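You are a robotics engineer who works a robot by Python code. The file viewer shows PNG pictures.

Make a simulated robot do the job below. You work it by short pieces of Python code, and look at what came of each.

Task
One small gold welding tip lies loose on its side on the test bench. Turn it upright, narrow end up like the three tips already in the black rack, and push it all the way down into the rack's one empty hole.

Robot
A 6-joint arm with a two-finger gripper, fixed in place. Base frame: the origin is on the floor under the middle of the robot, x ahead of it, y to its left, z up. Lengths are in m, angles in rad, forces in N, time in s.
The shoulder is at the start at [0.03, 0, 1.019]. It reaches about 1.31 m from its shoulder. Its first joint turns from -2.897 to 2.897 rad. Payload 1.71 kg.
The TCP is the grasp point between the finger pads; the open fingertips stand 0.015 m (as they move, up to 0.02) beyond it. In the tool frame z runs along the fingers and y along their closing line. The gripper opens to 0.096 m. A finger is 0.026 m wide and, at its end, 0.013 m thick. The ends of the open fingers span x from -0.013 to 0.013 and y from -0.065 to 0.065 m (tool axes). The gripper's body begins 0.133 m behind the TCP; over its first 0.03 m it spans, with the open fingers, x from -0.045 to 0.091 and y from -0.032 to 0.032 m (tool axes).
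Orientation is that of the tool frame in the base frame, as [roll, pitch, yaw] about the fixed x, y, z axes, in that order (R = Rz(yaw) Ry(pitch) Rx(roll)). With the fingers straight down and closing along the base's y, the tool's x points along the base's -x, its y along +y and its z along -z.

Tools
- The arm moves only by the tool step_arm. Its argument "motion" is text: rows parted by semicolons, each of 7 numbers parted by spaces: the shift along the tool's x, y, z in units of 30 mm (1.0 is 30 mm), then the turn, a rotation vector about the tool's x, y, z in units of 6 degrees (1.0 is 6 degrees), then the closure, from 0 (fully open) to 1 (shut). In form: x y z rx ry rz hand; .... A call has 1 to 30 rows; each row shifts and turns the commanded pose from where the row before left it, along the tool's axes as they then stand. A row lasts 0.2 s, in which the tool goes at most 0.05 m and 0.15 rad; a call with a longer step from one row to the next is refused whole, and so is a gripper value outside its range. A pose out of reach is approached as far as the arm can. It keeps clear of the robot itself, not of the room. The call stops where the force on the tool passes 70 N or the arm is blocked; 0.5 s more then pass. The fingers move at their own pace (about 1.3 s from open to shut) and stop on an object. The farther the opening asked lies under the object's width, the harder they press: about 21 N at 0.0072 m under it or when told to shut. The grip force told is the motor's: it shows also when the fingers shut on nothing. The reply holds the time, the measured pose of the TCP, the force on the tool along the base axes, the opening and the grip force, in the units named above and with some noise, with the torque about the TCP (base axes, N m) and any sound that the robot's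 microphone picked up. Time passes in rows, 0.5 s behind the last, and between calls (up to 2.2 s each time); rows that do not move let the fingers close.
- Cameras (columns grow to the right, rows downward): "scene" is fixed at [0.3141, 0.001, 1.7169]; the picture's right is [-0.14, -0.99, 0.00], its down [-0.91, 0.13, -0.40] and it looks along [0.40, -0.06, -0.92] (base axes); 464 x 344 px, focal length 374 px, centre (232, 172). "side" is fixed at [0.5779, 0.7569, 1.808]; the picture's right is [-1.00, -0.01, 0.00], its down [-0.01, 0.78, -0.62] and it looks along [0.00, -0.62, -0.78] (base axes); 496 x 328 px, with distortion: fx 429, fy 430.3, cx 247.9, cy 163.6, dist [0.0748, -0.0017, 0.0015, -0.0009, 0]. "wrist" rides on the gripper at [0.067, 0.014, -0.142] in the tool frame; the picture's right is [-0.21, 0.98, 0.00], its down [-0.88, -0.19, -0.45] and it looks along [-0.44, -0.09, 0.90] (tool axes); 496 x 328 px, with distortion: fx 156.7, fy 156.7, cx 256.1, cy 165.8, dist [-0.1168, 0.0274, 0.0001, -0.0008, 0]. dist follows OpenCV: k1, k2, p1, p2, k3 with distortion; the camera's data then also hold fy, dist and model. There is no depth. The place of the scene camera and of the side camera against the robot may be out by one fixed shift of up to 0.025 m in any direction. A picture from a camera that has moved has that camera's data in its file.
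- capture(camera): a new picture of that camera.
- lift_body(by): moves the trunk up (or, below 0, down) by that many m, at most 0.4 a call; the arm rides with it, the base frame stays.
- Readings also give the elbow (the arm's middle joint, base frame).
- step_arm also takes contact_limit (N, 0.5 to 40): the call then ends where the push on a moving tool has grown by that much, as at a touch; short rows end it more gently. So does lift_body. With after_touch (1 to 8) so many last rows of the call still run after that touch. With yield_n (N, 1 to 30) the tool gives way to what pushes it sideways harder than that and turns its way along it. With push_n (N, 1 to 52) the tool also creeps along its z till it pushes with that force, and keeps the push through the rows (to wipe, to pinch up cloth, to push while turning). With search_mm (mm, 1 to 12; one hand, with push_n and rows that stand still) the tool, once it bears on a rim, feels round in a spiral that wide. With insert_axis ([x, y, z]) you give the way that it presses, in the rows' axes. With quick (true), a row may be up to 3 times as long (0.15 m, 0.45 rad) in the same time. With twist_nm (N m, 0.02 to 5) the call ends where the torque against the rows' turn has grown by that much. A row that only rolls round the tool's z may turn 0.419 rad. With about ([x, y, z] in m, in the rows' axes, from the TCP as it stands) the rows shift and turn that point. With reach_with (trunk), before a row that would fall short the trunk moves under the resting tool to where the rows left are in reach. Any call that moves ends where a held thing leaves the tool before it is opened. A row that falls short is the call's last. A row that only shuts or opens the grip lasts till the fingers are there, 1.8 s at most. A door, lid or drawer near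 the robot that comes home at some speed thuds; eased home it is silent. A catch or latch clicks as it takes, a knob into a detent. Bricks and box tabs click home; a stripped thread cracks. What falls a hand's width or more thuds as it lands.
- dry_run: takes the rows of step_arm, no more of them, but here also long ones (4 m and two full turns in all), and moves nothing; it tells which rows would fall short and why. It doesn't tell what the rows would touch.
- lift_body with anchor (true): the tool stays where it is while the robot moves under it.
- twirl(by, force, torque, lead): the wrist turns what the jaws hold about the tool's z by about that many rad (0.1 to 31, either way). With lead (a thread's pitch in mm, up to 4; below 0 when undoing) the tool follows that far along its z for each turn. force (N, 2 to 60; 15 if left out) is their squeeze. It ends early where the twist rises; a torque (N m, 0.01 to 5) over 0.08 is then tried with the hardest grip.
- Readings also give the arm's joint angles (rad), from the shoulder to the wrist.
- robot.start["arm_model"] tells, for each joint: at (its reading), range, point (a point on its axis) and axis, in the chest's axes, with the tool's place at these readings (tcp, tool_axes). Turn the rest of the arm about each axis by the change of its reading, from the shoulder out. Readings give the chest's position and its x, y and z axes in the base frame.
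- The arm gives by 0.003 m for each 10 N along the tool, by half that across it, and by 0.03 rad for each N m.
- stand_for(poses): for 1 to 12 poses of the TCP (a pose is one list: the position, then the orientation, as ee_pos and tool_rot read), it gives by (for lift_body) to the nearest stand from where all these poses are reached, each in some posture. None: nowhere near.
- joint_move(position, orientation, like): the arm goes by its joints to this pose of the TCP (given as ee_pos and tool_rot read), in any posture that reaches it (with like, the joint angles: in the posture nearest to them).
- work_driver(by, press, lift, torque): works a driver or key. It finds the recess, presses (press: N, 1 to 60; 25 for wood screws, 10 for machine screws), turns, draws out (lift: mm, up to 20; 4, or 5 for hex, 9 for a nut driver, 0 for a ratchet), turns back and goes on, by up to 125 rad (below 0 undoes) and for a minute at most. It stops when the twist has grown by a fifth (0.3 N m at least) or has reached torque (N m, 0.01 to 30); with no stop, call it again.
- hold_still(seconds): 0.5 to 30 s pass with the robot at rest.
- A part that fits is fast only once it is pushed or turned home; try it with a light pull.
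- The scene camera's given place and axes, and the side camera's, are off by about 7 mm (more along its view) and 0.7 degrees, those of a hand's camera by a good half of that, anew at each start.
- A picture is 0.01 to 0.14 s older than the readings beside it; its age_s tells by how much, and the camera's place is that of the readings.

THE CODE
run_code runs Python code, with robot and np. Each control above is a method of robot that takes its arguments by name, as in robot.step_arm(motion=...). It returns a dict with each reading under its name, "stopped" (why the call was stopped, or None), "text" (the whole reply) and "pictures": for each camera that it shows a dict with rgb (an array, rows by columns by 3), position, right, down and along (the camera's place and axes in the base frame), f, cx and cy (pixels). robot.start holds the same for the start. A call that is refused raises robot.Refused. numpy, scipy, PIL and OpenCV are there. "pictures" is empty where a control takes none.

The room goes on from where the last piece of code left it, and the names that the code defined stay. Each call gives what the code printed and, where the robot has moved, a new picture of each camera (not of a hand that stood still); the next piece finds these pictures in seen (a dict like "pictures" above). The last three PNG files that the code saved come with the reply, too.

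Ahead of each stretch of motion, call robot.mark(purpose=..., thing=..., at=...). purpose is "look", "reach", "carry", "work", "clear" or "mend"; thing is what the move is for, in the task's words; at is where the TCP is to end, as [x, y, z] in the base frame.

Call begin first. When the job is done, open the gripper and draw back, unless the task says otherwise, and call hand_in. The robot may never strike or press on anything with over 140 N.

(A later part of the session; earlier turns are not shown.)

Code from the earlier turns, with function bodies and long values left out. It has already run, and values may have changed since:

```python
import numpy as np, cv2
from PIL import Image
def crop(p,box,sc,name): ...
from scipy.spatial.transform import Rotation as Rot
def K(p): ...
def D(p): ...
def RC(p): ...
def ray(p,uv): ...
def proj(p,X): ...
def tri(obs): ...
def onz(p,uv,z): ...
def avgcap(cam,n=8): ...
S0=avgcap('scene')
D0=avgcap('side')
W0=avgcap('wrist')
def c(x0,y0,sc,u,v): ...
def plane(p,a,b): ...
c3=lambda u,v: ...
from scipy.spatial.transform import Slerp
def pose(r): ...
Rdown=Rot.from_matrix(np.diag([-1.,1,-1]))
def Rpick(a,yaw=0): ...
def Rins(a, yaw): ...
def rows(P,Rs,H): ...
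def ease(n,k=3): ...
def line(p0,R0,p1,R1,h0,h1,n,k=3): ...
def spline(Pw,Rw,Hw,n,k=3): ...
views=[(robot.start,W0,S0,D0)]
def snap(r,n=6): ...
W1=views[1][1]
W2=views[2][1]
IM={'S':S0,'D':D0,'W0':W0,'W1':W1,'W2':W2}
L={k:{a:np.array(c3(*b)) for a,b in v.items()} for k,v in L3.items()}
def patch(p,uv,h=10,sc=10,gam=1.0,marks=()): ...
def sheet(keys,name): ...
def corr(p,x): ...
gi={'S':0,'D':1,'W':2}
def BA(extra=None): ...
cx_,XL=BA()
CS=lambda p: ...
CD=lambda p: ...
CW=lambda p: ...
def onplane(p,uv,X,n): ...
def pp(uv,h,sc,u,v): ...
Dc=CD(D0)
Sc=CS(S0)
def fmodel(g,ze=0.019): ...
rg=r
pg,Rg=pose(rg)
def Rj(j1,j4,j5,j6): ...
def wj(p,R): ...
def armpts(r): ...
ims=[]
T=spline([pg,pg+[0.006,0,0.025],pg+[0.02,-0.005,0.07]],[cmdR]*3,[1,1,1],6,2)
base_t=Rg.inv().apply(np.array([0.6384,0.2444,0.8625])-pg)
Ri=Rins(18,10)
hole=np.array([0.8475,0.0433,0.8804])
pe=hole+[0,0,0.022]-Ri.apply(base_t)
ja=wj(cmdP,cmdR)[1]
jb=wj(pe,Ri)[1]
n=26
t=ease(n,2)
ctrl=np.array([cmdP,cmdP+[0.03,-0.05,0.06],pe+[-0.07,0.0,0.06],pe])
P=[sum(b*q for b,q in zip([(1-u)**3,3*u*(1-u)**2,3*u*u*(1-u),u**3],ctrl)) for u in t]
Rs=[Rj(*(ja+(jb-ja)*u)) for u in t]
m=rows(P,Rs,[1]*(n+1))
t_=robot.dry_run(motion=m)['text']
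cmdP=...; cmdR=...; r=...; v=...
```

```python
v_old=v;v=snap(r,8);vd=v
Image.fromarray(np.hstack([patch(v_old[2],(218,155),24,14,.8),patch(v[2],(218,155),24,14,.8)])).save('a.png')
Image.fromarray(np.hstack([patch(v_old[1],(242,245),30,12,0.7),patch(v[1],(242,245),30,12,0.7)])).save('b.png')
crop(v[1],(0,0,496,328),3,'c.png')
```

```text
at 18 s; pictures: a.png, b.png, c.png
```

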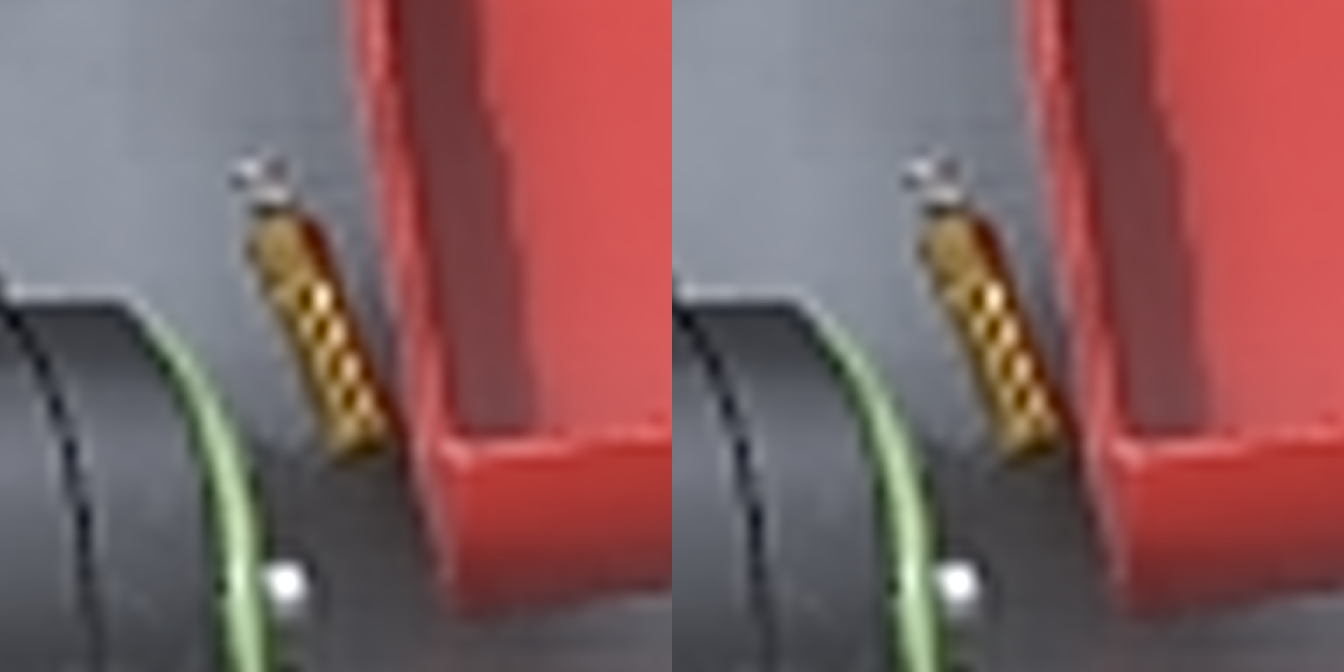

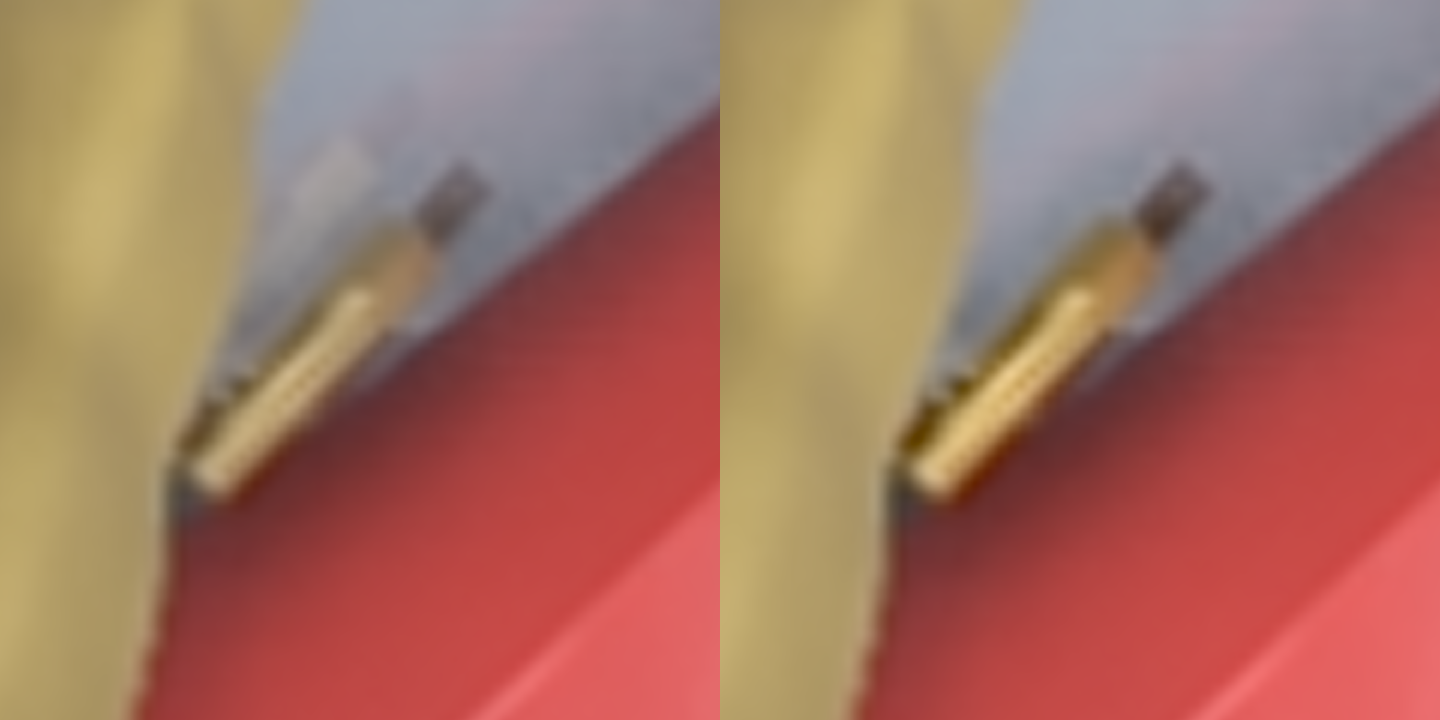

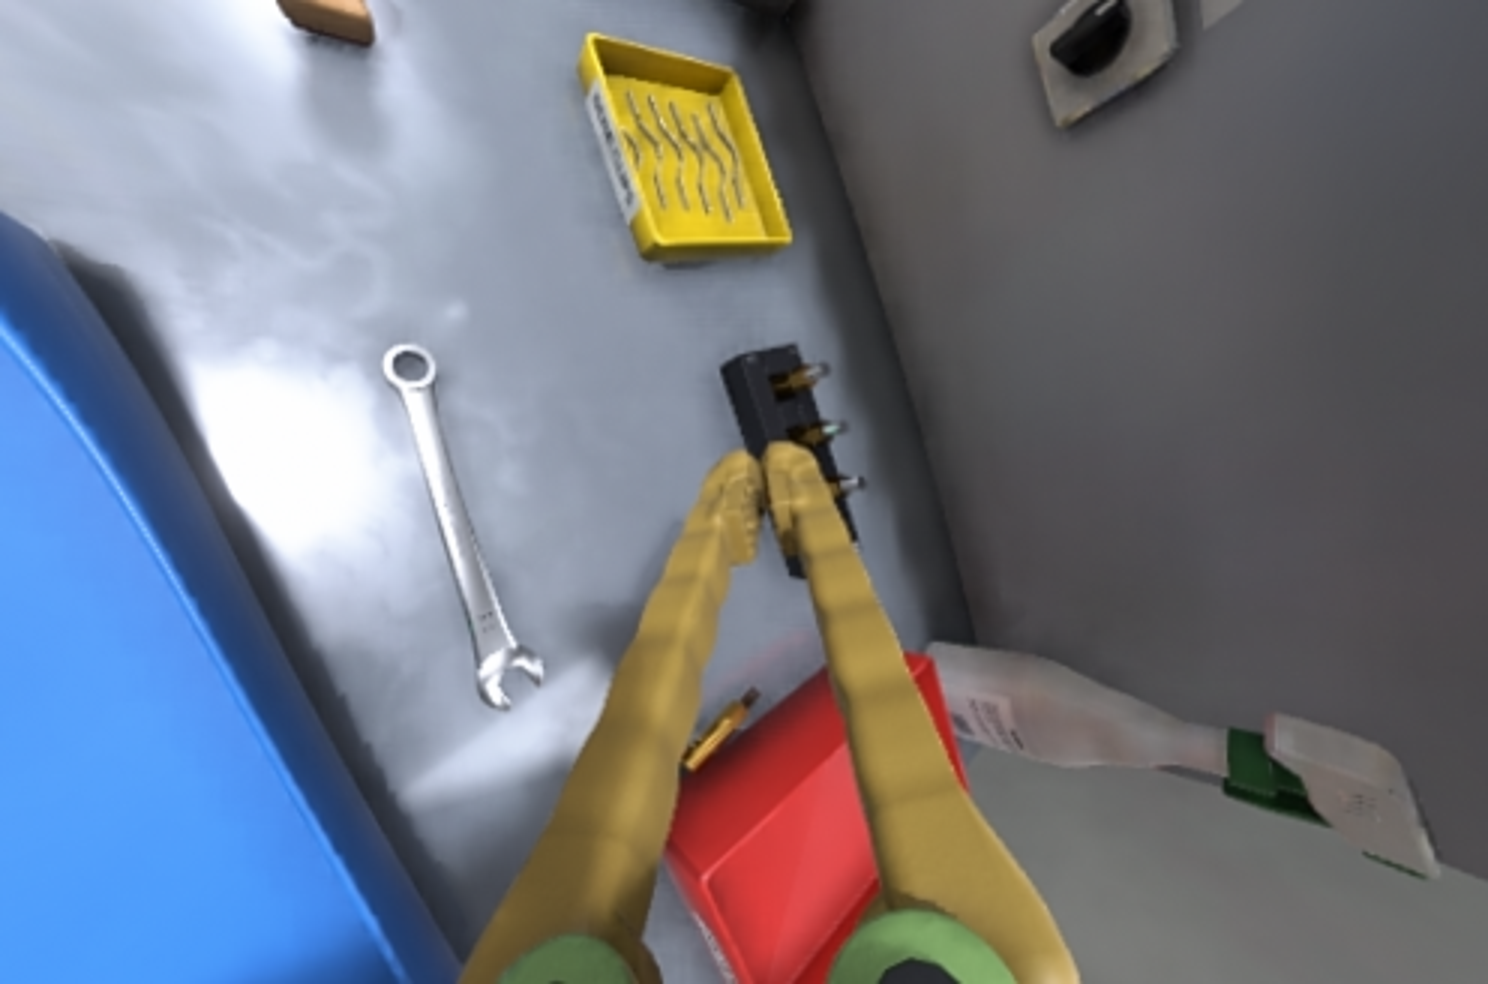

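```python
W3=vd[1];IM['W3']=W3
for k,uv in {'y++':(588,33),'y+-':(792,244),'red++':(933,657)}.items(): pass
Wc=CW(W3)
for k,a,b in [('base',(360,448),(198,478)),('shoulder',(277,222),(425,235)),('nose',(254,162),(474,174))]:
    ua=pp((218,155),24,14,*a);ub=pp((242,245),30,12,*b)
    print(k,tri([(Sc,ua),(Wc,ub)]),onz(Sc,ua,.8625),onz(Wc,ub,.8625))
for b in [(240,490),(440,335),(718,92)]: print('bin foot',onz(Wc,pp((242,245),30,12,*b),.856))
for b in [(455,449),(647,451)]: print('bin foot D',onz(Dc,c3(*b),.856))
print('rim',onz(Sc,pp((218,155),24,14,440,458),.925))
print('wrench was',onz(Dc,c3(649,678),.859),onz(Dc,c3(647,540),.859),'now',onz(Wc,c3(409,367),.859),onz(Wc,c3(510,678),.859))
for k in XL: print(k,(proj(Wc,XL[k])[0]+.5)*3)
d=np.abs(vd[2]['rgb']-S0['rgb']).clip(0,80)*3;Image.fromarray(d.astype(np.uint8)).resize((928,688)).save('a.png')
Image.fromarray(patch(vd[3],(205,148),36,14,.8)).save('b.png')
Image.fromarray(patch(vd[1],(252,168),28,18,1.2)).save('c.png')
```

```text
base (array([ 0.7039, -0.037 ,  0.8625]), [np.float64(0.0019494282887107973), np.float64(0.00194942828871064)]) [ 0.706  -0.0376  0.8625] [ 0.702  -0.036   0.8625]
shoulder (array([ 0.7515, -0.0285,  0.8602]), [np.float64(0.001968893493223196), np.float64(0.0019688934932233595)]) [ 0.7525 -0.0286  0.8625] [ 0.7483 -0.0263  0.8625]
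nose (array([ 0.7644, -0.026 ,  0.8587]), [np.float64(0.0024443396030129085), np.float64(0.0024443396030127216)]) [ 0.7652 -0.0259  0.8625] [ 0.7598 -0.0228  0.8625]
bin foot [ 0.7086 -0.0464  0.856 ]
bin foot [ 0.7474 -0.0467  0.856 ]
bin foot [ 0.8135 -0.0434  0.856 ]
bin foot D [ 0.861  -0.0486  0.856 ]
bin foot D [ 0.6758 -0.0493  0.856 ]
rim [ 0.6742 -0.0484  0.925 ]
wrench was [0.6579 0.2029 0.859 ] [0.6688 0.0593 0.859 ] now [0.6534 0.2053 0.859 ] [0.6427 0.0571 0.859 ]
ring [418.9234 368.3739]
blue++ [-266.0557   29.369 ]
blue+- [ 490.7002 1108.3459]
red-+ [712.2867 875.6488]
red-- [ 834.3199 1148.8749]
red+- [992.663  864.7361]
red++ [938.1303 656.4955]
stamp [ 152.845 -396.07 ]
hole [838.2272 539.2811]
tipbase [335.6421 287.282 ]
y++ [740.8552  68.4056]
y+- [799.2063 243.0338]
blue-- [-969478.3792 1137157.5047]
bench [-79171.2792 152903.5937]
at 18 s; pictures: a.png, b.png, c.png
```

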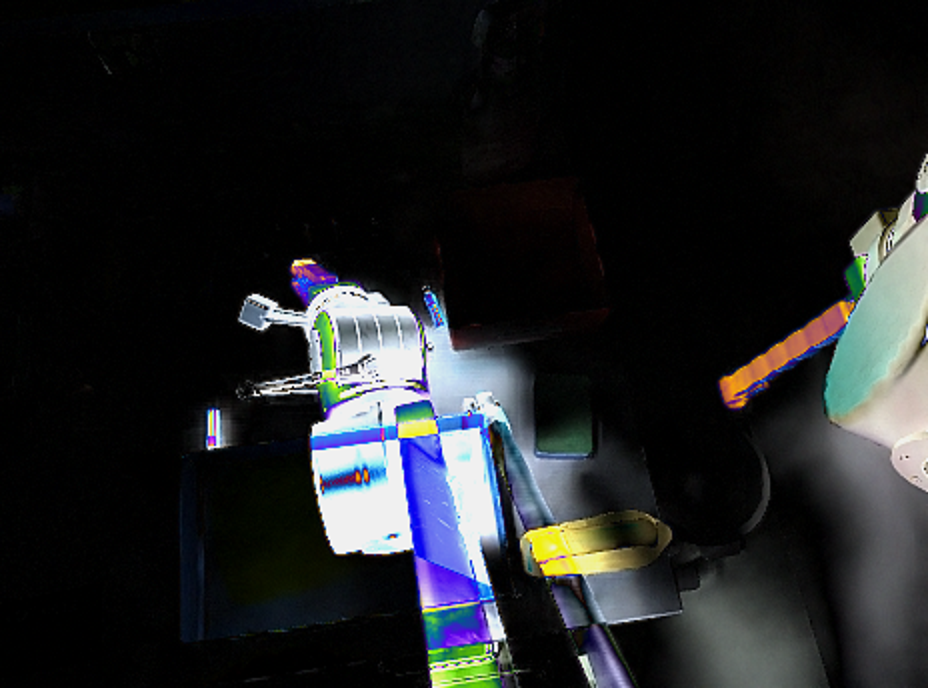

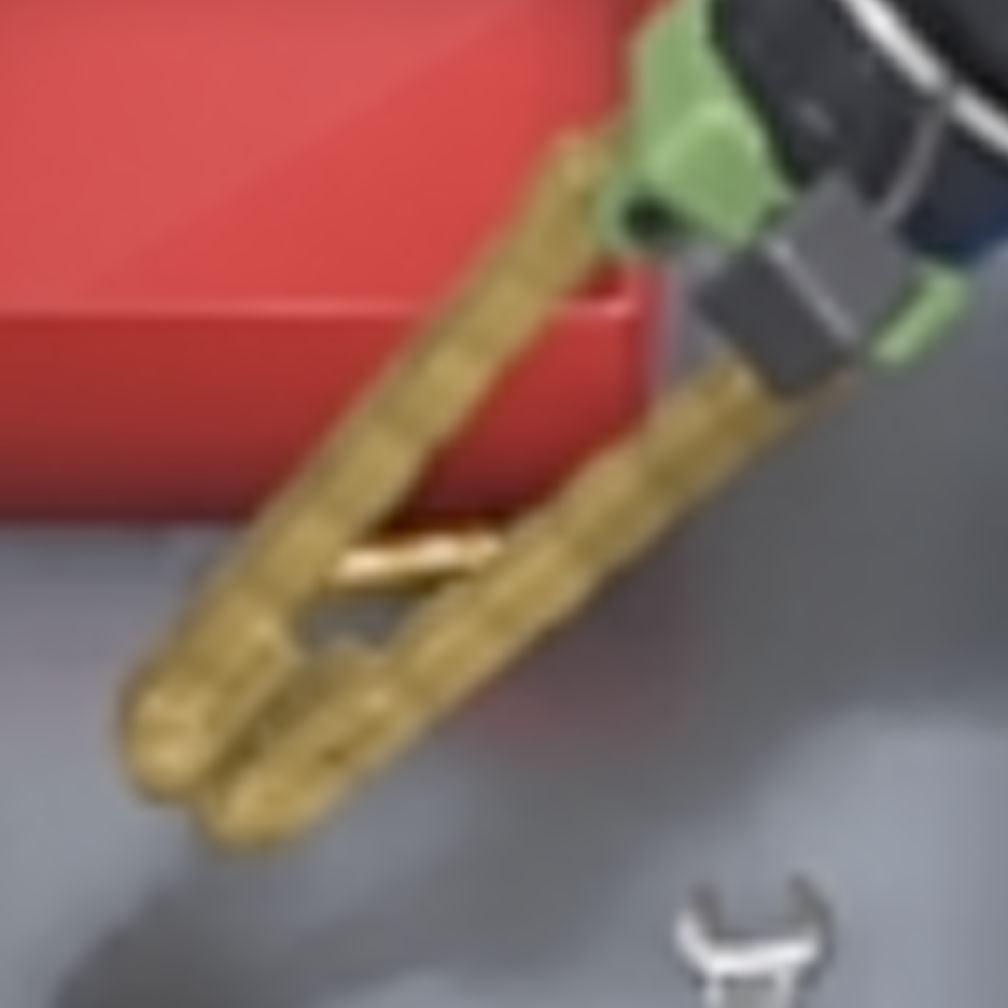

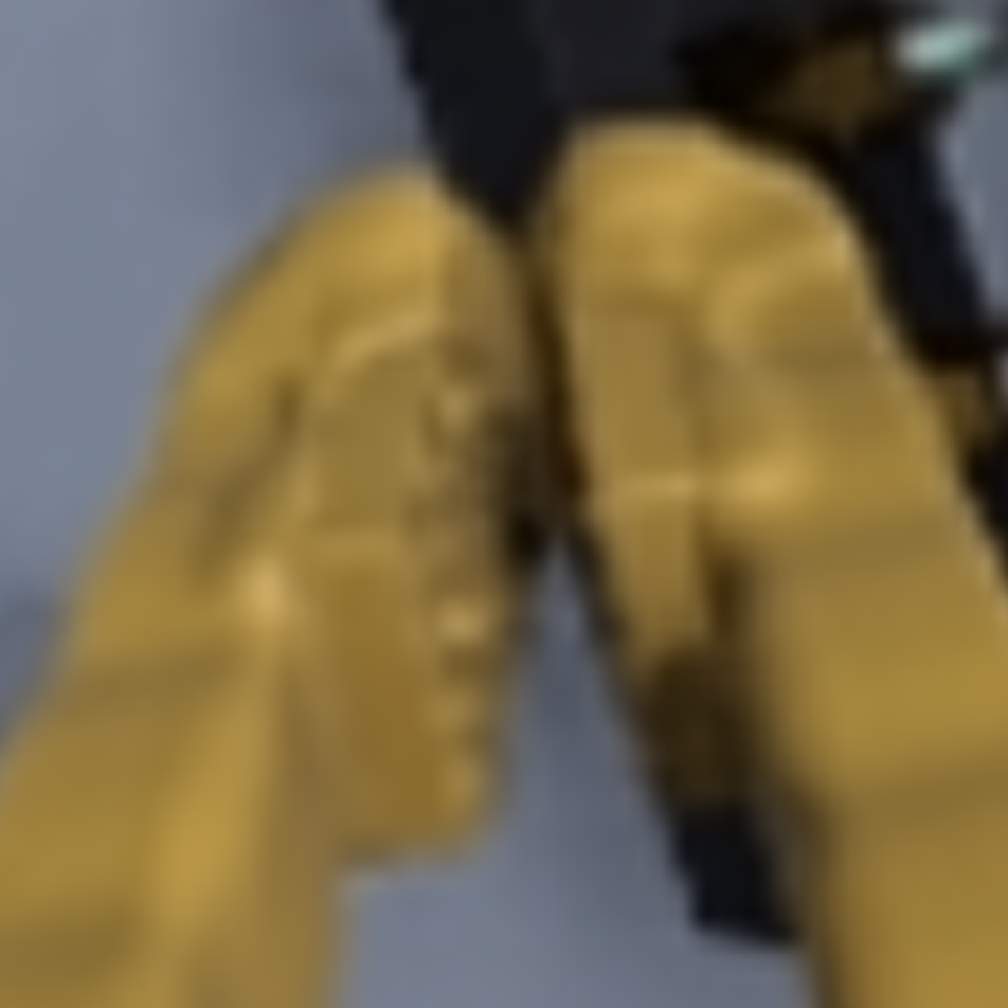

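```python
IM={'S':S0,'D':D0,'W0':W0,'W1':W1,'W2':W2,'W3':W3,'W4':views[3][1],'W5':views[6][1]}
print([vv[0]['time'] for vv in views])
# finger outer profile in tool frame from wrist picture at gap 0.037
pc,Rc=pose(views[2][0]);tx=Rc.apply([1,0,0])
for nm,pl in [('-y outer',[(655,490),(640,525),(620,580),(595,645),(563,715),(535,800),(470,940)]),('+y outer',[(872,455),(885,500),(912,570),(945,660),(975,760),(1000,820),(1065,915)])]:
    print(nm,[np.round(Rc.inv().apply(onplane(CW(W2),c3(*q),pc+0.008*tx,tx)-pc)[1:]*1000,1).tolist() for q in pl])
print('bottle cap',tri([(Sc,c3(760,72)),(Wc,c3(1245,765))]),'head',tri([(Sc,c3(725,60)),(Wc,c3(1275,725))]))
new={'t1':(0.8481,0.1484,0.9191),'t2':(0.848,0.1124,0.919),'t3':(0.8483,0.0764,0.9189),'y--':(0.795,0.243,0.879),'y-+':(0.795,0.373,0.879)}
allX={**{k:XL[k] for k in('blue++','red-+','red++','y++','y+-')},**new}
def sheet2(keys,name,cols):
    Image.fromarray(np.vstack([np.hstack([patch(IM[a],G[k][a],9,10,.8,marks=[G[k][a]]) for a in cols]) for k in keys])).save(name)
G={k:{a:proj(corr(IM[a],cx_[gi[a[0]]]),X)[0] for a in IM} for k,X in allX.items()}
sheet2(list(allX)[:5],'a.png',['W3','W4','W5']);sheet2(list(new),'b.png',list(IM))
```

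```text
[0.0, 3.8, 5.8, 7.4, 9.7, 11.5, 13.1, 16.5, 16.5]
-y outer [[-40.4, 5.9], [-39.1, -20.0], [-36.7, -49.1], [-35.2, -72.5], [-35.2, -90.2], [-33.5, -105.9], [-34.1, -123.2]]
+y outer [[35.4, -1.0], [32.8, -33.1], [31.6, -65.1], [30.6, -90.0], [29.2, -107.5], [29.4, -115.4], [32.0, -125.2]]
bottle cap (array([ 0.9413, -0.1498,  1.068 ]), [np.float64(0.0010644558138227038), np.float64(0.001064455813822857)]) head (array([ 0.9458, -0.122 ,  1.0813]), [np.float64(0.0012533921907438967), np.float64(0.0012533921907437455)])
at 18 s; pictures: a.png, b.png
```

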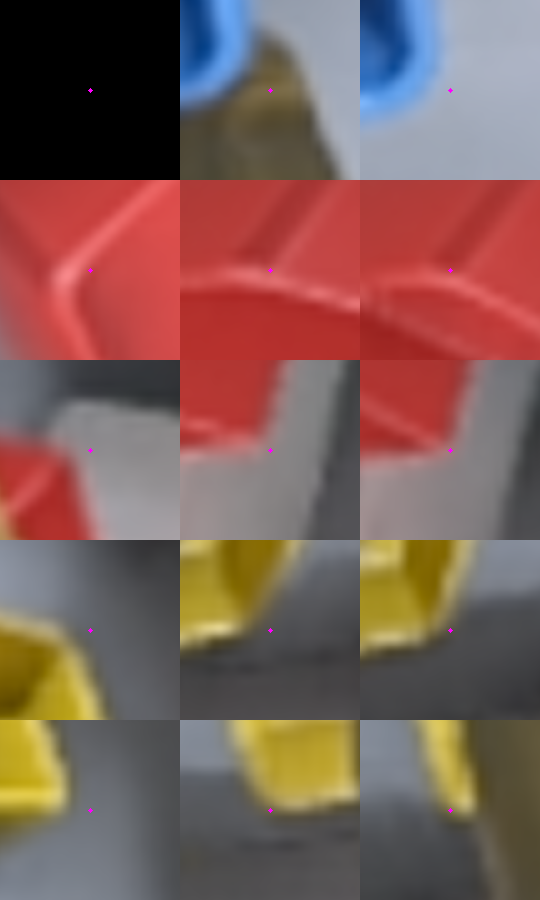

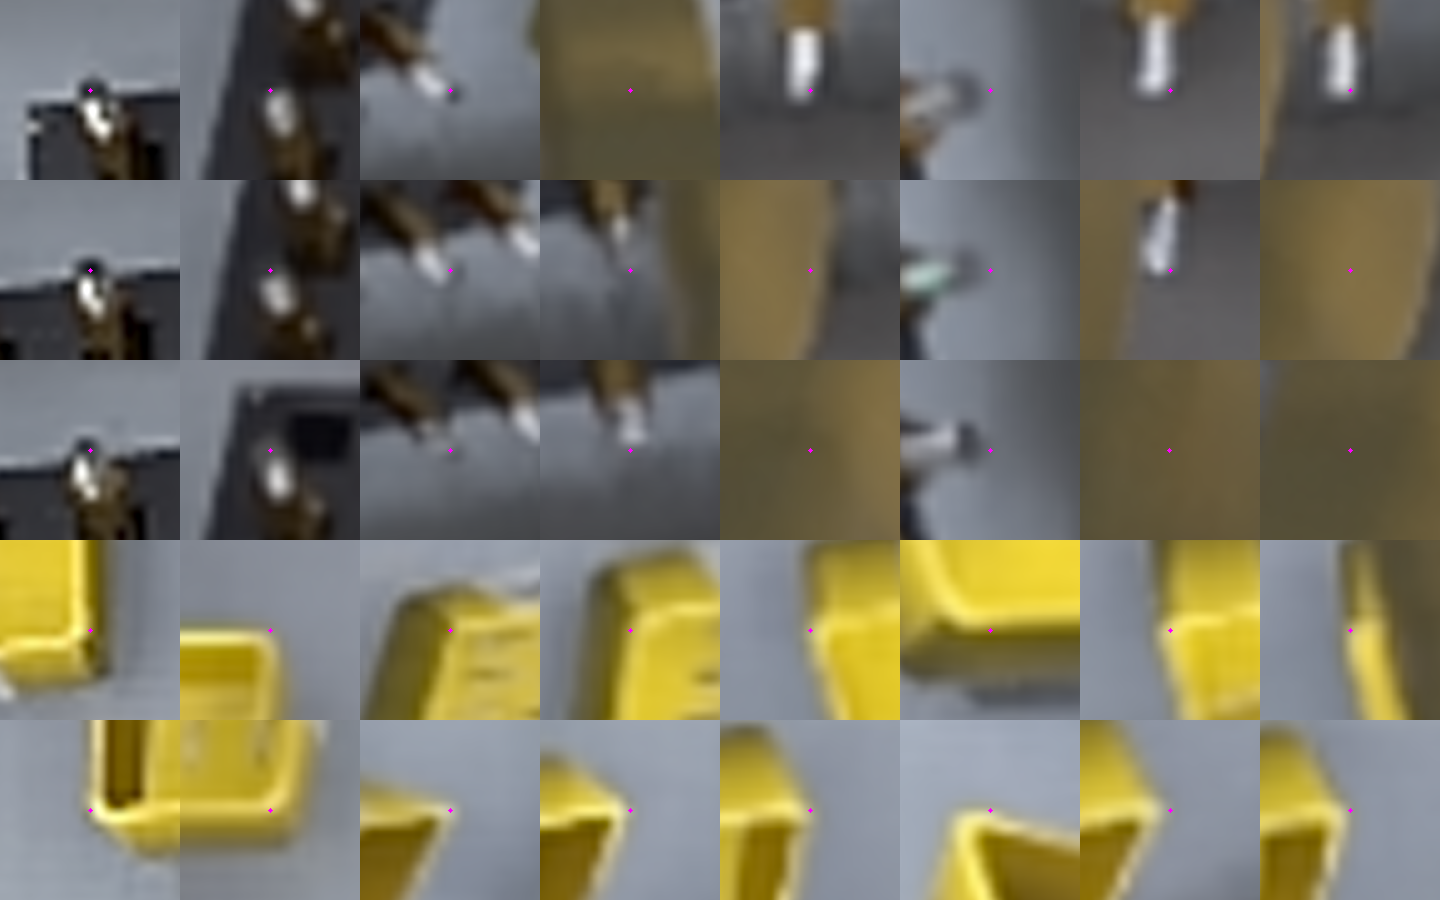

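```python
off={'blue++':{'W4':(-1.7,.5),'W5':(-.9,1.6)},'red-+':{'W3':(-3.8,.8),'W4':(-2.2,-.2),'W5':(-1.2,.1)},'red++':{'W3':(-2,0),'W4':(-.6,-.4),'W5':(.2,0)},'y++':{'W3':(-2.5,0),'W4':(-2.2,.4),'W5':(-1.4,1.1)},'y+-':{'W3':(-2,-.3),'W4':(-.5,.2)},
't1':{'S':(0,-.1),'W0':(.3,.3),'W2':(-1.1,1.2),'W3':(-2.6,.2),'W4':(-2,1),'W5':(-1,1.1)},'t2':{'S':(-.1,0),'W3':(-2.6,-.4),'W4':(-1.6,.7)},'t3':{'S':(-.3,-.1),'D':(-.3,-.4),'W3':(-2.4,-1.1),'W1':(.4,-.3)},
'y--':{'S':(.2,1.6),'D':(.9,.1),'W0':(-.4,-1.3),'W1':(0,-1.7),'W2':(-.1,-.9),'W3':(-4,-.5),'W4':(-1.1,-.5)},'y-+':{'S':(.2,1.5),'D':(1.3,.3),'W0':(0,-.4),'W1':(-.4,-.3),'W2':(-.1,-.6),'W3':(-3.5,.4),'W4':(-.9,-1),'W5':(-.4,-.7)}}
for k,dd in off.items():
    for a,o in dd.items(): L.setdefault(k,{})[a]=G[k][a]+o
fo=[[(655,490),(640,525),(620,580),(595,645),(563,715),(535,800),(470,940)],[(872,455),(885,500),(912,570),(945,660),(975,760),(1000,820),(1065,915)]]
p2,R2=pose(views[2][0]);p3,R3=pose(vd[0]);p6,R6=pose(views[6][0])
def extra(x,X):
    w=corr(W2,x[12:18]);tx=R2.apply([1,0,0]);pr=[]
    for pl in fo:
        q=np.array([R2.inv().apply(onplane(w,c3(*u),p2+0.008*tx,tx)-p2) for u in pl])[::-1];pr.append(np.interp([-.02,-.06,-.09,-.11],q[:,2],q[:,1]))
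    o=list((pr[0]+pr[1])/2/0.0008)
    w=corr(views[6][1],x[12:18]);tz=R6.apply([0,0,1])
    o.append(R6.inv().apply(onplane(w,pp((254,160),45,11,497,460),p6+0.010*tz,tz)-p6)[1]/0.0004)
    return np.array(o)
cx_,XL=BA(extra);print(extra(cx_.ravel(),None))
Dc=CD(D0);Sc=CS(S0);Wc=CW(W3)
for k,a,b in [('base',(360,448),(198,478)),('shoulder',(277,222),(425,235)),('nose',(254,162),(474,174))]:
    ua=pp((218,155),24,14,*a);ub=pp((242,245),30,12,*b);z=XL['tipbase'][2]
    print(k,tri([(Sc,ua),(Wc,ub)]),onz(Sc,ua,z),onz(Wc,ub,z))
for b in [(240,490),(440,335),(718,92)]: print('bin foot',onz(Wc,pp((242,245),30,12,*b),z-.0065))
for b in [(455,449),(647,451)]: print('bin foot D',onz(Dc,c3(*b),z-.0065))
```

```text
rms 0.8230307998240514
[[ 0.0077 -0.0091  0.0098 -0.0174  0.0041  0.0025]
 [ 0.0084  0.0015  0.0018  0.0027 -0.0024 -0.0086]
 [ 0.0033  0.     -0.0018  0.0054 -0.0076 -0.0004]]
ring [0.6546 0.206  0.861 ] [0.0023 0.001  0.0029]
blue++ [0.5746 0.2692 0.9065] [0.0021 0.0005 0.0026]
blue+- [ 0.5747 -0.0689  0.9062] [0.0018 0.0008 0.0028]
red-+ [ 0.6721 -0.045   0.9264] [0.0018 0.001  0.0027]
red-- [ 0.6732 -0.2324  0.9268] [0.0018 0.0016 0.0031]
red+- [ 0.8569 -0.2308  0.9281] [0.0023 0.0014 0.0031]
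red++ [ 0.8578 -0.0451  0.9262] [0.0021 0.001  0.0027]
stamp [0.6738 0.3908 0.9179] [0.0023 0.001  0.0025]
hole [0.8445 0.0447 0.882 ] [0.0023 0.0009 0.0029]
tipbase [0.6353 0.2453 0.8636] [0.0022 0.0007 0.0027]
y++ [0.897  0.3746 0.8815] [0.0026 0.0012 0.0024]
y+- [0.8979 0.2461 0.8804] [0.0025 0.0008 0.0025]
blue-- [ 0.3776 -0.0689  0.9046] [0.002  0.0012 0.0037]
bench [ 0.3384 -0.2485  0.8546] [0.0019 0.0012 0.0045]
t1 [0.8432 0.1496 0.923 ] [0.0024 0.0008 0.0025]
t2 [0.8429 0.1147 0.9221] [0.0026 0.0009 0.0027]
t3 [0.8456 0.08   0.9206] [0.0024 0.0009 0.003 ]
y-- [0.789  0.2452 0.8798] [0.0023 0.0008 0.0025]
y-+ [0.79   0.3744 0.8794] [0.0024 0.0009 0.0024]
[-0.3222  0.4083  0.1712  0.3833  2.8982]
base (array([ 0.7025, -0.0348,  0.8669]), [np.float64(0.0001820758559672292), np.float64(0.00018207585596714622)]) [ 0.7037 -0.0349  0.8636] [ 0.7036 -0.0371  0.8636]
shoulder (array([ 0.7492, -0.0258,  0.8656]), [np.float64(8.22255230631864e-05), np.float64(8.222552306317392e-05)]) [ 0.7501 -0.0259  0.8636] [ 0.7502 -0.0271  0.8636]
nose (array([ 0.7619, -0.0232,  0.8645]), [np.float64(0.00041899063606734896), np.float64(0.000418990636067394)]) [ 0.7628 -0.0233  0.8636] [ 0.7618 -0.0236  0.8636]
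bin foot [ 0.7103 -0.0475  0.8571]
bin foot [ 0.7493 -0.0476  0.8571]
bin foot [ 0.8161 -0.0443  0.8571]
bin foot D [ 0.8579 -0.0461  0.8571]
bin foot D [ 0.6734 -0.047   0.8571]
at 18 s; pictures: none, as the robot has not moved
```

```python
def Rhead(h,a=0): return Rpick(a,h-180)   # tool x heading h; hand leans toward that heading by a
cmdP,cmdR=pose(r)
Re=Rhead(96)
T=spline([cmdP,[0.732,0.03,0.95],[0.733,-0.016,0.895]],[cmdR,Slerp([0,1],Rot.concatenate([cmdR,Re]))(0.6),Re],[1,.5,.17],11,2)
m=rows(*T);print(robot.dry_run(motion=m)['text'])
T2=([T[0][-1],np.array([.733,-.0255,.871]),np.array([.733,.008,.871]),np.array([.733,.008,.895]),np.array([.73,.008,.895]),np.array([.73,.008,.872])],[Re,Re,Rhead(100),Rhead(100),Rhead(15,20),Rhead(15,20)],[.2]*6)
print(robot.dry_run(motion=m+'; '+rows(*T2))['text'])
robot.mark(purpose='mend',thing='gold welding tip',at=[0.733,-0.0255,0.8715])
r=robot.step_arm(motion=m);print(r['text']);v=snap(r);cmdP,cmdR=T[0][-1],Re
Image.fromarray(patch(v[3],proj(Dc,[.733,-.025,.87])[0],30,16,.8)).save('a.png')
Image.fromarray(patch(v[1],(254,160),62,8,0.8)).save('b.png')
```

```text
every row is in reach
every row is in reach
time: 20.6
ee_pos: [0.7313, -0.0153, 0.8948]
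tool_rot: [3.14, -0.003, 1.678]
wrist_force: [-0.7, 0.0, 0.1]
torque: [-0.01, 0.04, -0.01]
finger_gap: 0.0799
gripper_force: 0.1
joint angles: [0.024, 0.489, 0.0, 2.281, 0.003, 1.553, 1.44]
elbow: [0.2672, -0.0086, 1.4581]
joints allow a turn about the tool's z of: [1.571, -4.363]
trunk travel left (down, up): [-0.186, 0.204]
chest position: [0.0165, 0.0002, 1.0183]
chest axes: [[0.9999, 0.0, -0.0158], [0.0, 1.0, -0.0001], [0.0158, 0.0001, 0.9999]]
at 21 s; pictures: scene, wrist, side, a.png, b.png
```

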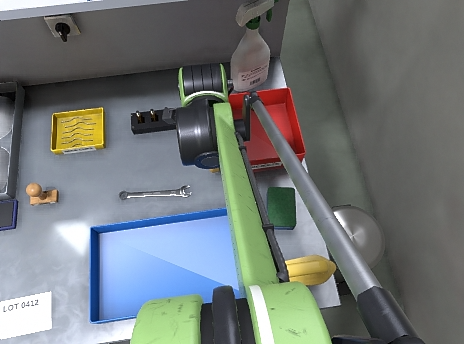

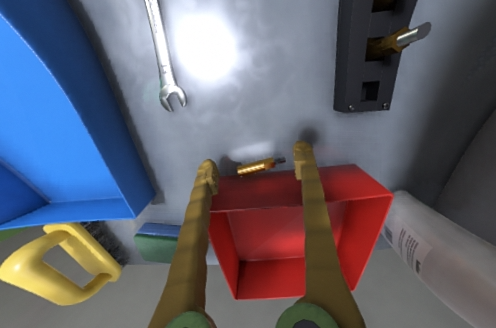

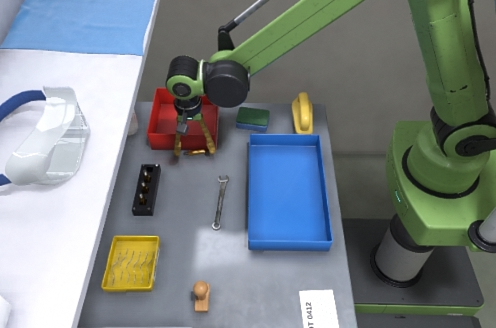

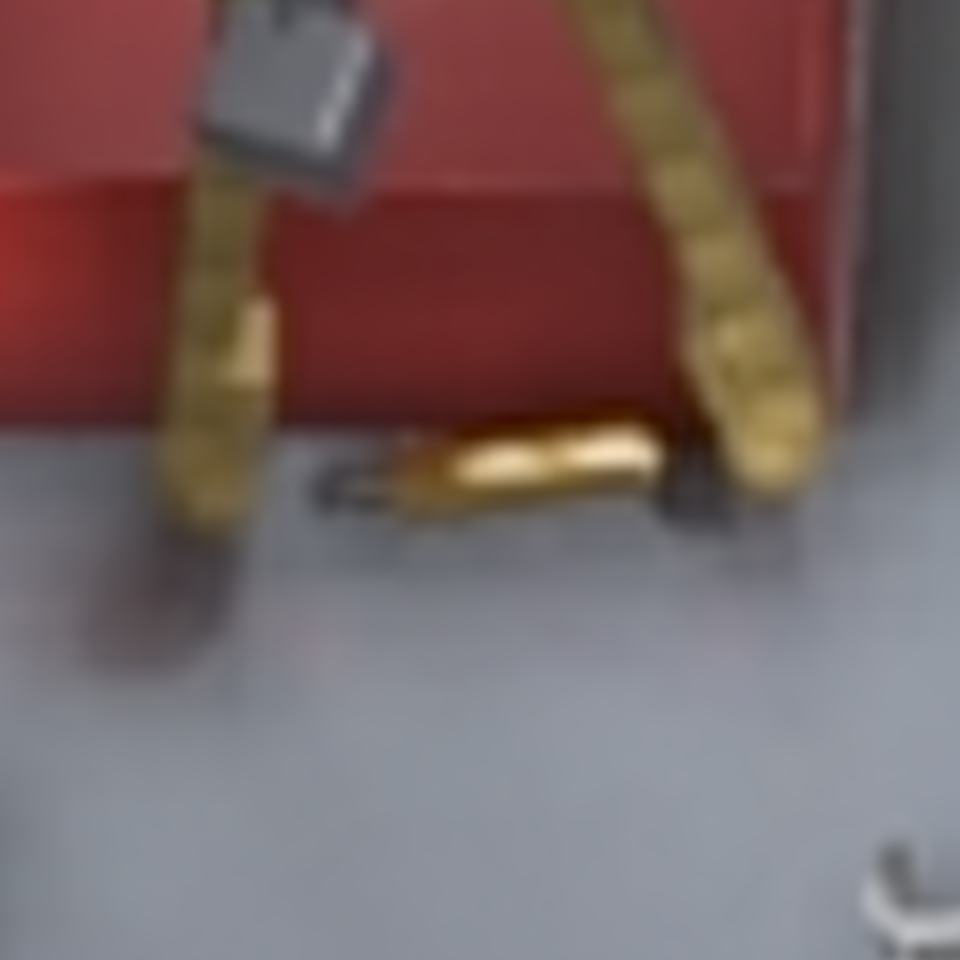

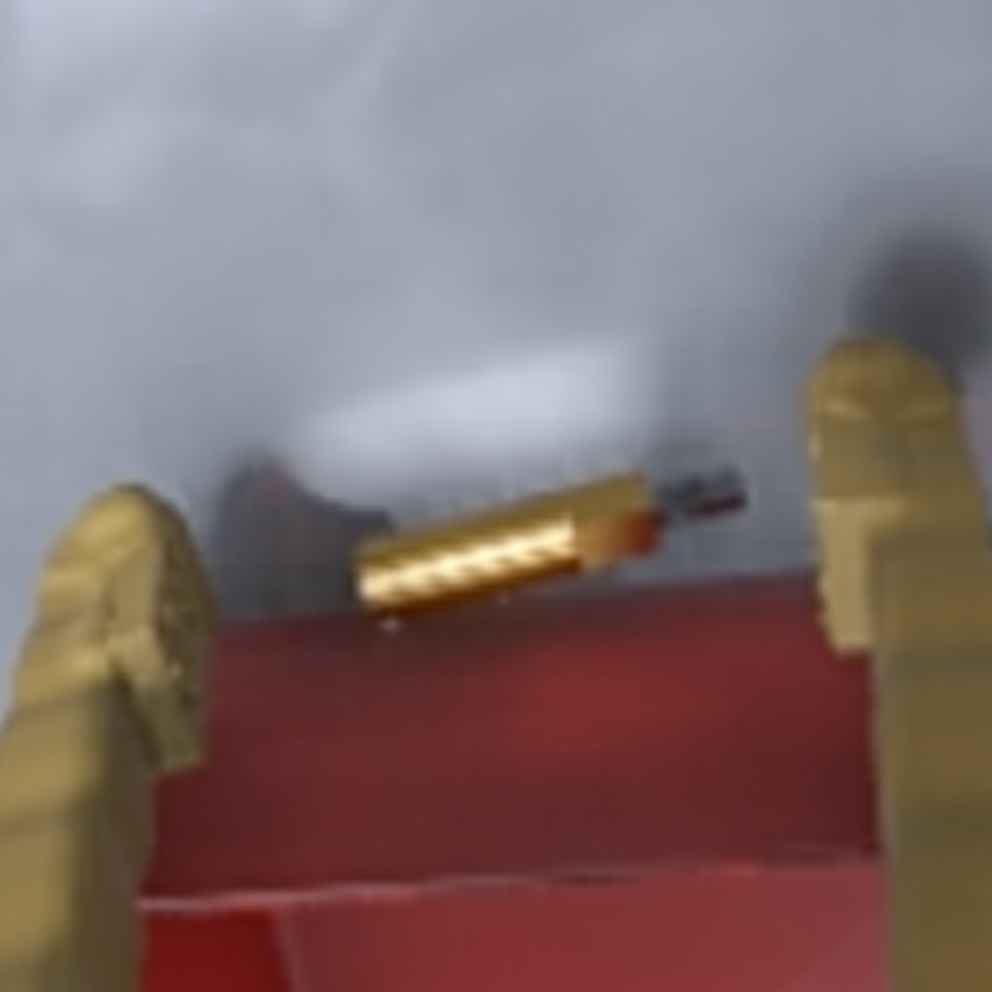

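```python
ve=v;W6=v[1];IM['W6']=W6
Image.fromarray(patch(W6,(380,65),55,9,0.6)).save('a.png')
ks=['hole','red-+','red++','red--','red+-','blue+-']
G={k:{'W6':proj(CW(W6),XL[k])[0]} for k in ks};sheet2(ks,'b.png',['W6'])
for z in (.860,.8636):
    print([onz(CW(W6),pp((254,160),62,8,*q),z) for q in[(360,585),(654,510),(745,488)]],[onz(CW(W6),pp((254,160),62,8,*q),z-.0065) for q in[(230,620),(800,571)]])
```

```text
[array([ 0.7072, -0.0372,  0.86  ]), array([ 0.7549, -0.0287,  0.86  ]), array([ 0.7693, -0.0263,  0.86  ])] [array([ 0.6827, -0.045 ,  0.8535]), array([ 0.7791, -0.0453,  0.8535])]
[array([ 0.7079, -0.0353,  0.8636]), array([ 0.7547, -0.027 ,  0.8636]), array([ 0.7687, -0.0247,  0.8636])] [array([ 0.6838, -0.043 ,  0.8571]), array([ 0.7784, -0.0433,  0.8571])]
at 21 s; pictures: a.png, b.png
```

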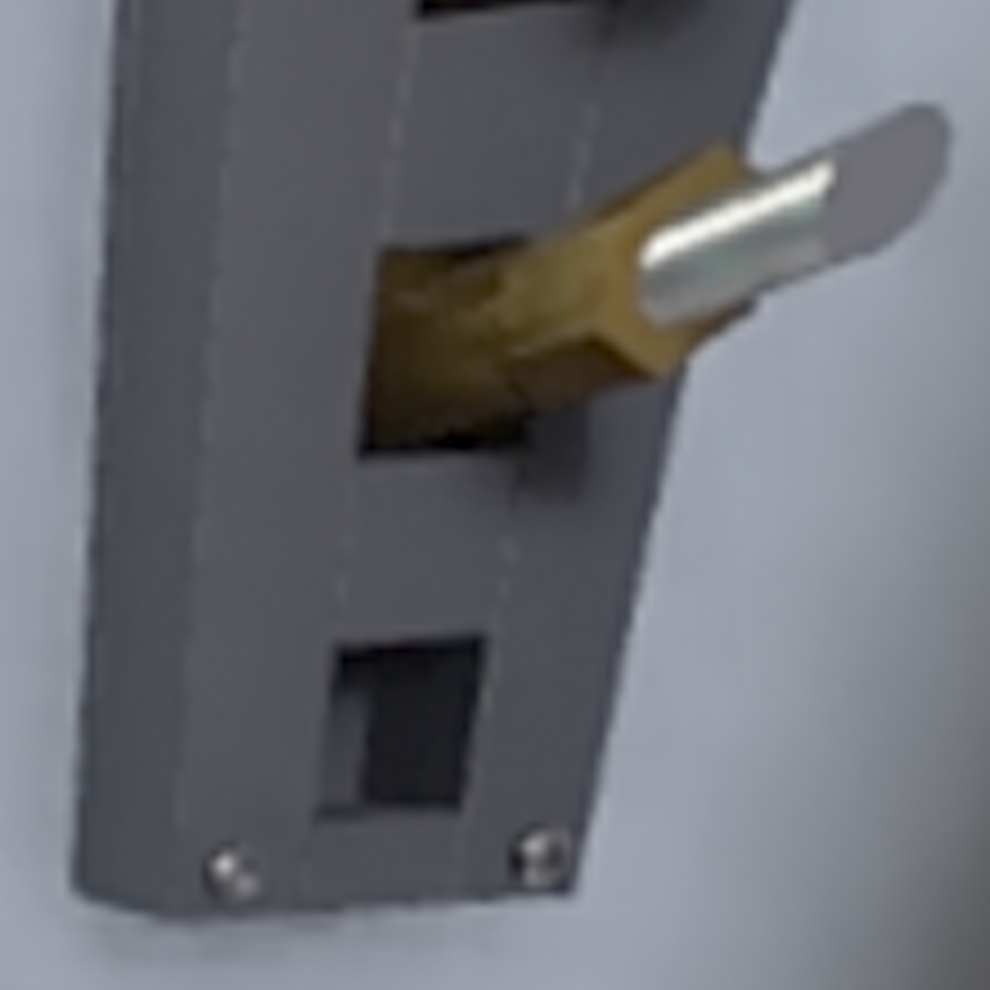

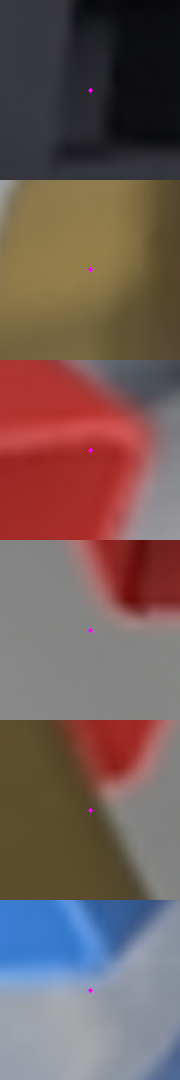

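```python
for vv in views:
    p,R=pose(vv[0]);print(vv[0]['time'],R.inv().apply(vv[1]['position']-p),R.inv().apply(vv[1]['along']))
hc=[pp((380,65),55,9,*q) for q in[(335,648),(488,635),(462,809),(312,821)]]
H=np.array([onz(CW(W6),q,.88) for q in hc]);L['hole']['W6']=proj(CW(W6),H.mean(0))[0]
for k,o in {'red++':(7,-2.5),'red--':(2.5,-1.3),'red+-':(2,-1.2),'blue+-':(2.3,-1.4)}.items():L[k]['W6']=G[k]['W6']+o
L['t3']['W6']=pp((380,65),55,9,888,180)
L['b2']={'S':pp((218,155),24,14,360,448),'W3':pp((242,245),30,12,198,478),'W6':pp((254,160),62,8,362,585),'D':pp(proj(Dc,[.733,-.025,.87])[0],30,16,655,452)}
L['s2']={'S':pp((218,155),24,14,277,222),'W3':pp((242,245),30,12,425,235),'W6':pp((254,160),62,8,654,510)}
L['n2']={'S':pp((218,155),24,14,254,162),'W3':pp((242,245),30,12,474,174),'W6':pp((254,160),62,8,745,488)}
cx_,XL=BA(extra);print(extra(cx_.ravel(),None))
Dc=CD(D0);Sc=CS(S0)
for a in IM:
    C=corr(IM[a],cx_[gi[a[0]]]);print(a,{k:np.round(proj(C,XL[k])[0]-L[k][a],1).tolist() for k in L if a in L[k]})
print(np.array([onz(CW(W6),q,XL['hole'][2]) for q in hc]))
z=XL['s2'][2]
print([onz(CW(W6),pp((254,160),62,8,*q),z-.0065) for q in[(230,620),(800,571)]],[onz(CW(W6),pp((254,160),62,8,*q),XL['red++'][2]) for q in[(160,902),(860,856)]])
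```

```text
0.0 [ 0.0679  0.0139 -0.1434] [-0.4364 -0.0914  0.8951]
3.8 [ 0.067   0.0149 -0.1416] [-0.4352 -0.091   0.8957]
5.8 [ 0.0687  0.0147 -0.1442] [-0.4335 -0.0931  0.8963]
7.4 [ 0.0678  0.0135 -0.1424] [-0.4336 -0.0929  0.8963]
9.7 [ 0.0679  0.0146 -0.1395] [-0.4356 -0.0905  0.8956]
11.5 [ 0.0666  0.0155 -0.1402] [-0.4342 -0.0925  0.8961]
13.1 [ 0.0681  0.0141 -0.1424] [-0.4357 -0.0902  0.8955]
16.5 [ 0.0688  0.0135 -0.1416] [-0.4374 -0.0916  0.8947]
16.5 [ 0.0688  0.0135 -0.1416] [-0.4374 -0.0916  0.8947]
20.6 [ 0.068   0.0152 -0.1415] [-0.4349 -0.0916  0.8958]
rms 0.8617200532105986
[[ 0.0086 -0.0079  0.0172 -0.0145  0.0033  0.0058]
 [ 0.0039  0.0008  0.0061 -0.0013 -0.0025 -0.0059]
 [ 0.0031 -0.0012  0.0063  0.0033 -0.0067  0.0028]]
ring [0.6597 0.2057 0.8546] [0.0012 0.001  0.0017]
blue++ [0.5797 0.2688 0.9001] [0.0007 0.0005 0.001 ]
blue+- [ 0.5791 -0.0691  0.8988] [0.0006 0.0005 0.0008]
red-+ [ 0.6767 -0.0457  0.9194] [0.0007 0.0009 0.001 ]
red-- [ 0.677  -0.2332  0.919 ] [0.0006 0.0013 0.001 ]
red+- [ 0.8603 -0.232   0.9209] [0.0012 0.0014 0.001 ]
red++ [ 0.8632 -0.0459  0.9196] [0.001  0.0009 0.001 ]
stamp [0.6793 0.3903 0.912 ] [0.001  0.0009 0.0012]
hole [0.8495 0.0439 0.8755] [0.0012 0.0006 0.0016]
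tipbase [0.6405 0.2449 0.8573] [0.0009 0.0007 0.0013]
y++ [0.903  0.3736 0.8758] [0.0014 0.0011 0.001 ]
y+- [0.9035 0.2451 0.8745] [0.0014 0.0007 0.0011]
blue-- [ 0.3818 -0.0688  0.8971] [0.0011 0.0011 0.0024]
bench [ 0.3422 -0.2484  0.8464] [0.0012 0.0012 0.0033]
t1 [0.8481 0.1487 0.9169] [0.0015 0.0006 0.001 ]
t2 [0.848  0.1137 0.9159] [0.0019 0.0009 0.0013]
t3 [0.8508 0.0791 0.9146] [0.0013 0.0005 0.0016]
y-- [0.7945 0.2445 0.8738] [0.0012 0.0007 0.0011]
y-+ [0.796  0.3738 0.8734] [0.0011 0.0008 0.001 ]
b2 [ 0.7081 -0.0367  0.8581] [0.0006 0.0011 0.0017]
s2 [ 0.7542 -0.0276  0.8591] [0.0007 0.0013 0.0023]
n2 [ 0.7683 -0.0263  0.8559] [0.0011 0.002  0.0038]
[-0.132   0.5092  0.2022  0.2357  3.5396]
S {'ring': [0.5, 0.2], 'blue++': [-0.6, -0.3], 'blue+-': [-0.3, -0.2], 'red-+': [0.3, -0.0], 'red--': [0.1, 0.5], 'red+-': [-0.4, 0.1], 'red++': [-0.4, 0.2], 'stamp': [-0.1, 0.3], 'hole': [-0.2, 0.1], 'tipbase': [-0.0, 0.1], 'y++': [0.6, 0.0], 'y+-': [-0.9, -0.1], 'blue--': [0.2, -0.7], 'bench': [0.0, 0.5], 't1': [0.2, 0.3], 't2': [-0.0, 0.4], 't3': [-0.3, -0.1], 'y--': [-0.2, -0.3], 'y-+': [0.1, -0.6], 'b2': [0.4, -0.2], 's2': [0.3, -0.2], 'n2': [0.8, -0.2]}
D {'ring': [0.3, 0.3], 'blue++': [0.1, -0.5], 'blue+-': [0.3, 0.1], 'red-+': [-1.5, -0.1], 'red--': [-0.7, 0.1], 'red+-': [1.0, -0.3], 'red++': [-1.0, 0.0], 'stamp': [0.1, 0.3], 'hole': [0.0, 0.1], 'tipbase': [0.2, 0.0], 'y++': [-0.2, -0.6], 'y+-': [0.4, 0.0], 'blue--': [0.2, 0.3], 'bench': [-0.1, -0.2], 't3': [-0.0, 0.5], 'y--': [0.4, 0.1], 'y-+': [-0.4, -0.2], 'b2': [-0.1, -0.0]}
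W0 {'ring': [0.1, 0.1], 'blue++': [-0.1, 1.1], 'blue+-': [0.0, 0.4], 'red-+': [0.5, -0.5], 'red--': [1.3, -0.0], 'red+-': [-0.2, -0.2], 'red++': [-0.2, -0.7], 'hole': [-0.0, 0.1], 'tipbase': [-0.1, 0.4], 'y++': [-0.2, -0.2], 'y+-': [-0.8, -0.3], 'blue--': [0.1, -0.3], 'bench': [0.1, 0.4], 't1': [0.1, -0.2], 'y--': [0.5, 0.6], 'y-+': [-0.4, -0.0]}
W1 {'ring': [0.1, 0.6], 'blue++': [-0.4, -0.1], 'blue+-': [-0.1, -0.0], 'red--': [-0.7, 0.0], 'red+-': [-0.6, -0.4], 'red++': [-0.1, 0.3], 'stamp': [-0.1, -0.2], 'hole': [-0.0, 0.0], 'tipbase': [0.4, 0.4], 'y++': [0.4, -0.3], 'y+-': [-0.4, 0.6], 't3': [-0.1, 0.5], 'y--': [-0.1, 0.5], 'y-+': [0.0, -0.5]}
W2 {'blue++': [-0.7, 0.1], 'blue+-': [0.1, -0.5], 'red-+': [-1.4, -0.4], 'red--': [0.1, -0.6], 'red+-': [0.3, -0.2], 'red++': [0.1, 0.1], 'stamp': [-0.1, 0.6], 'tipbase': [-0.2, -0.3], 'y++': [-0.8, 0.2], 'y+-': [-0.1, 0.1], 't1': [-0.0, -0.4], 'y--': [-0.4, -0.0], 'y-+': [-0.4, -0.2]}
W3 {'red-+': [0.1, -0.1], 'red++': [-0.0, -0.5], 'y++': [0.6, -0.1], 'y+-': [0.0, -0.0], 't1': [0.6, 0.0], 't2': [0.2, 0.4], 't3': [0.3, 0.3], 'y--': [-0.2, 0.4], 'y-+': [-0.2, -0.3], 'b2': [0.1, -0.1], 's2': [0.2, 0.5], 'n2': [0.6, 0.3]}
W4 {'blue++': [0.9, 0.1], 'red-+': [0.6, 0.4], 'red++': [0.7, 0.3], 'y++': [1.6, -0.1], 'y+-': [0.3, -0.1], 't1': [0.8, 0.3], 't2': [0.8, 0.1], 'y--': [0.6, -0.3], 'y-+': [0.4, 0.2]}
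W5 {'blue++': [0.1, -1.3], 'red-+': [-0.2, -0.2], 'red++': [-0.1, -0.1], 'y++': [0.7, -0.9], 't1': [-0.2, -0.2], 'y-+': [-0.1, -0.2]}
W6 {'blue+-': [-0.0, 0.3], 'red--': [0.3, 0.4], 'red+-': [0.8, 0.1], 'red++': [-0.3, 0.4], 'hole': [0.0, 0.1], 't3': [-0.1, -0.1], 'b2': [-0.2, -0.2], 's2': [-0.1, -0.7], 'n2': [-0.2, -1.0]}
[[0.841  0.0524 0.8755]
 [0.858  0.0529 0.8755]
 [0.8582 0.0355 0.8755]
 [0.8407 0.0352 0.8755]]
[array([ 0.6846, -0.044 ,  0.8526]), array([ 0.7775, -0.0447,  0.8526])] [array([ 0.6899, -0.0445,  0.9196]), array([ 0.771 , -0.0459,  0.9196])]
at 21 s; pictures: none, as the robot has not moved
```

```python
robot.mark(purpose='mend',thing='gold welding tip',at=[0.7385,-0.0275,0.8715])
Re=Rhead(92)
T=spline([cmdP,[0.7375,-0.0245,0.883],[0.7388,-0.0275,0.8715]],[cmdR,Rhead(93),Re],[.17,.17,.2],6,2)
r=robot.step_arm(motion=rows(*T),contact_limit=3);print(r['text']);cmdP,cmdR=T[0][-1],Re
if not r['stopped']:
    r=robot.step_arm(motion='0 0 0 0 0 0 0.39');print(r['text'])
v=snap(r)
Image.fromarray(patch(v[3],proj(Dc,[.733,-.025,.87])[0],30,16,.8)).save('a.png')
Image.fromarray(patch(v[1],(254,160),62,8,0.8)).save('b.png')
```

```text
time: 22.2
ee_pos: [0.7388, -0.0275, 0.8711]
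tool_rot: [-3.14, -0.004, 1.608]
wrist_force: [0.4, 0.7, 0.0]
torque: [0.01, 0.01, 0.03]
finger_gap: 0.0773
gripper_force: 0.0
joint angles: [0.04, 0.532, 0.0, 2.32, 0.005, 1.557, 1.494]
elbow: [0.2854, -0.008, 1.4497]
joints allow a turn about the tool's z of: [1.396, -4.363]
trunk travel left (down, up): [-0.186, 0.204]
chest position: [0.0166, 0.0002, 1.0183]
chest axes: [[0.9999, 0.0, -0.0159], [0.0, 1.0, 0.0], [0.0159, 0.0, 0.9999]]
time: 22.9
ee_pos: [0.7387, -0.0273, 0.8707]
tool_rot: [-3.138, -0.004, 1.608]
wrist_force: [0.0, -0.1, 0.4]
mean force: [0.13, 0.32, 0.18]
torque: [0.0, 0.0, 0.03]
finger_gap: 0.0605
gripper_force: 4.0
joint angles: [0.04, 0.534, 0.0, 2.321, 0.005, 1.559, 1.494]
elbow: [0.2833, -0.0095, 1.4486]
joints allow a turn about the tool's z of: [1.396, -4.363]
trunk travel left (down, up): [-0.186, 0.204]
chest position: [0.0165, 0.0002, 1.0183]
chest axes: [[0.9999, 0.0, -0.0158], [0.0, 1.0, 0.0], [0.0158, 0.0, 0.9999]]
at 23 s; pictures: scene, wrist, side, a.png, b.png
```

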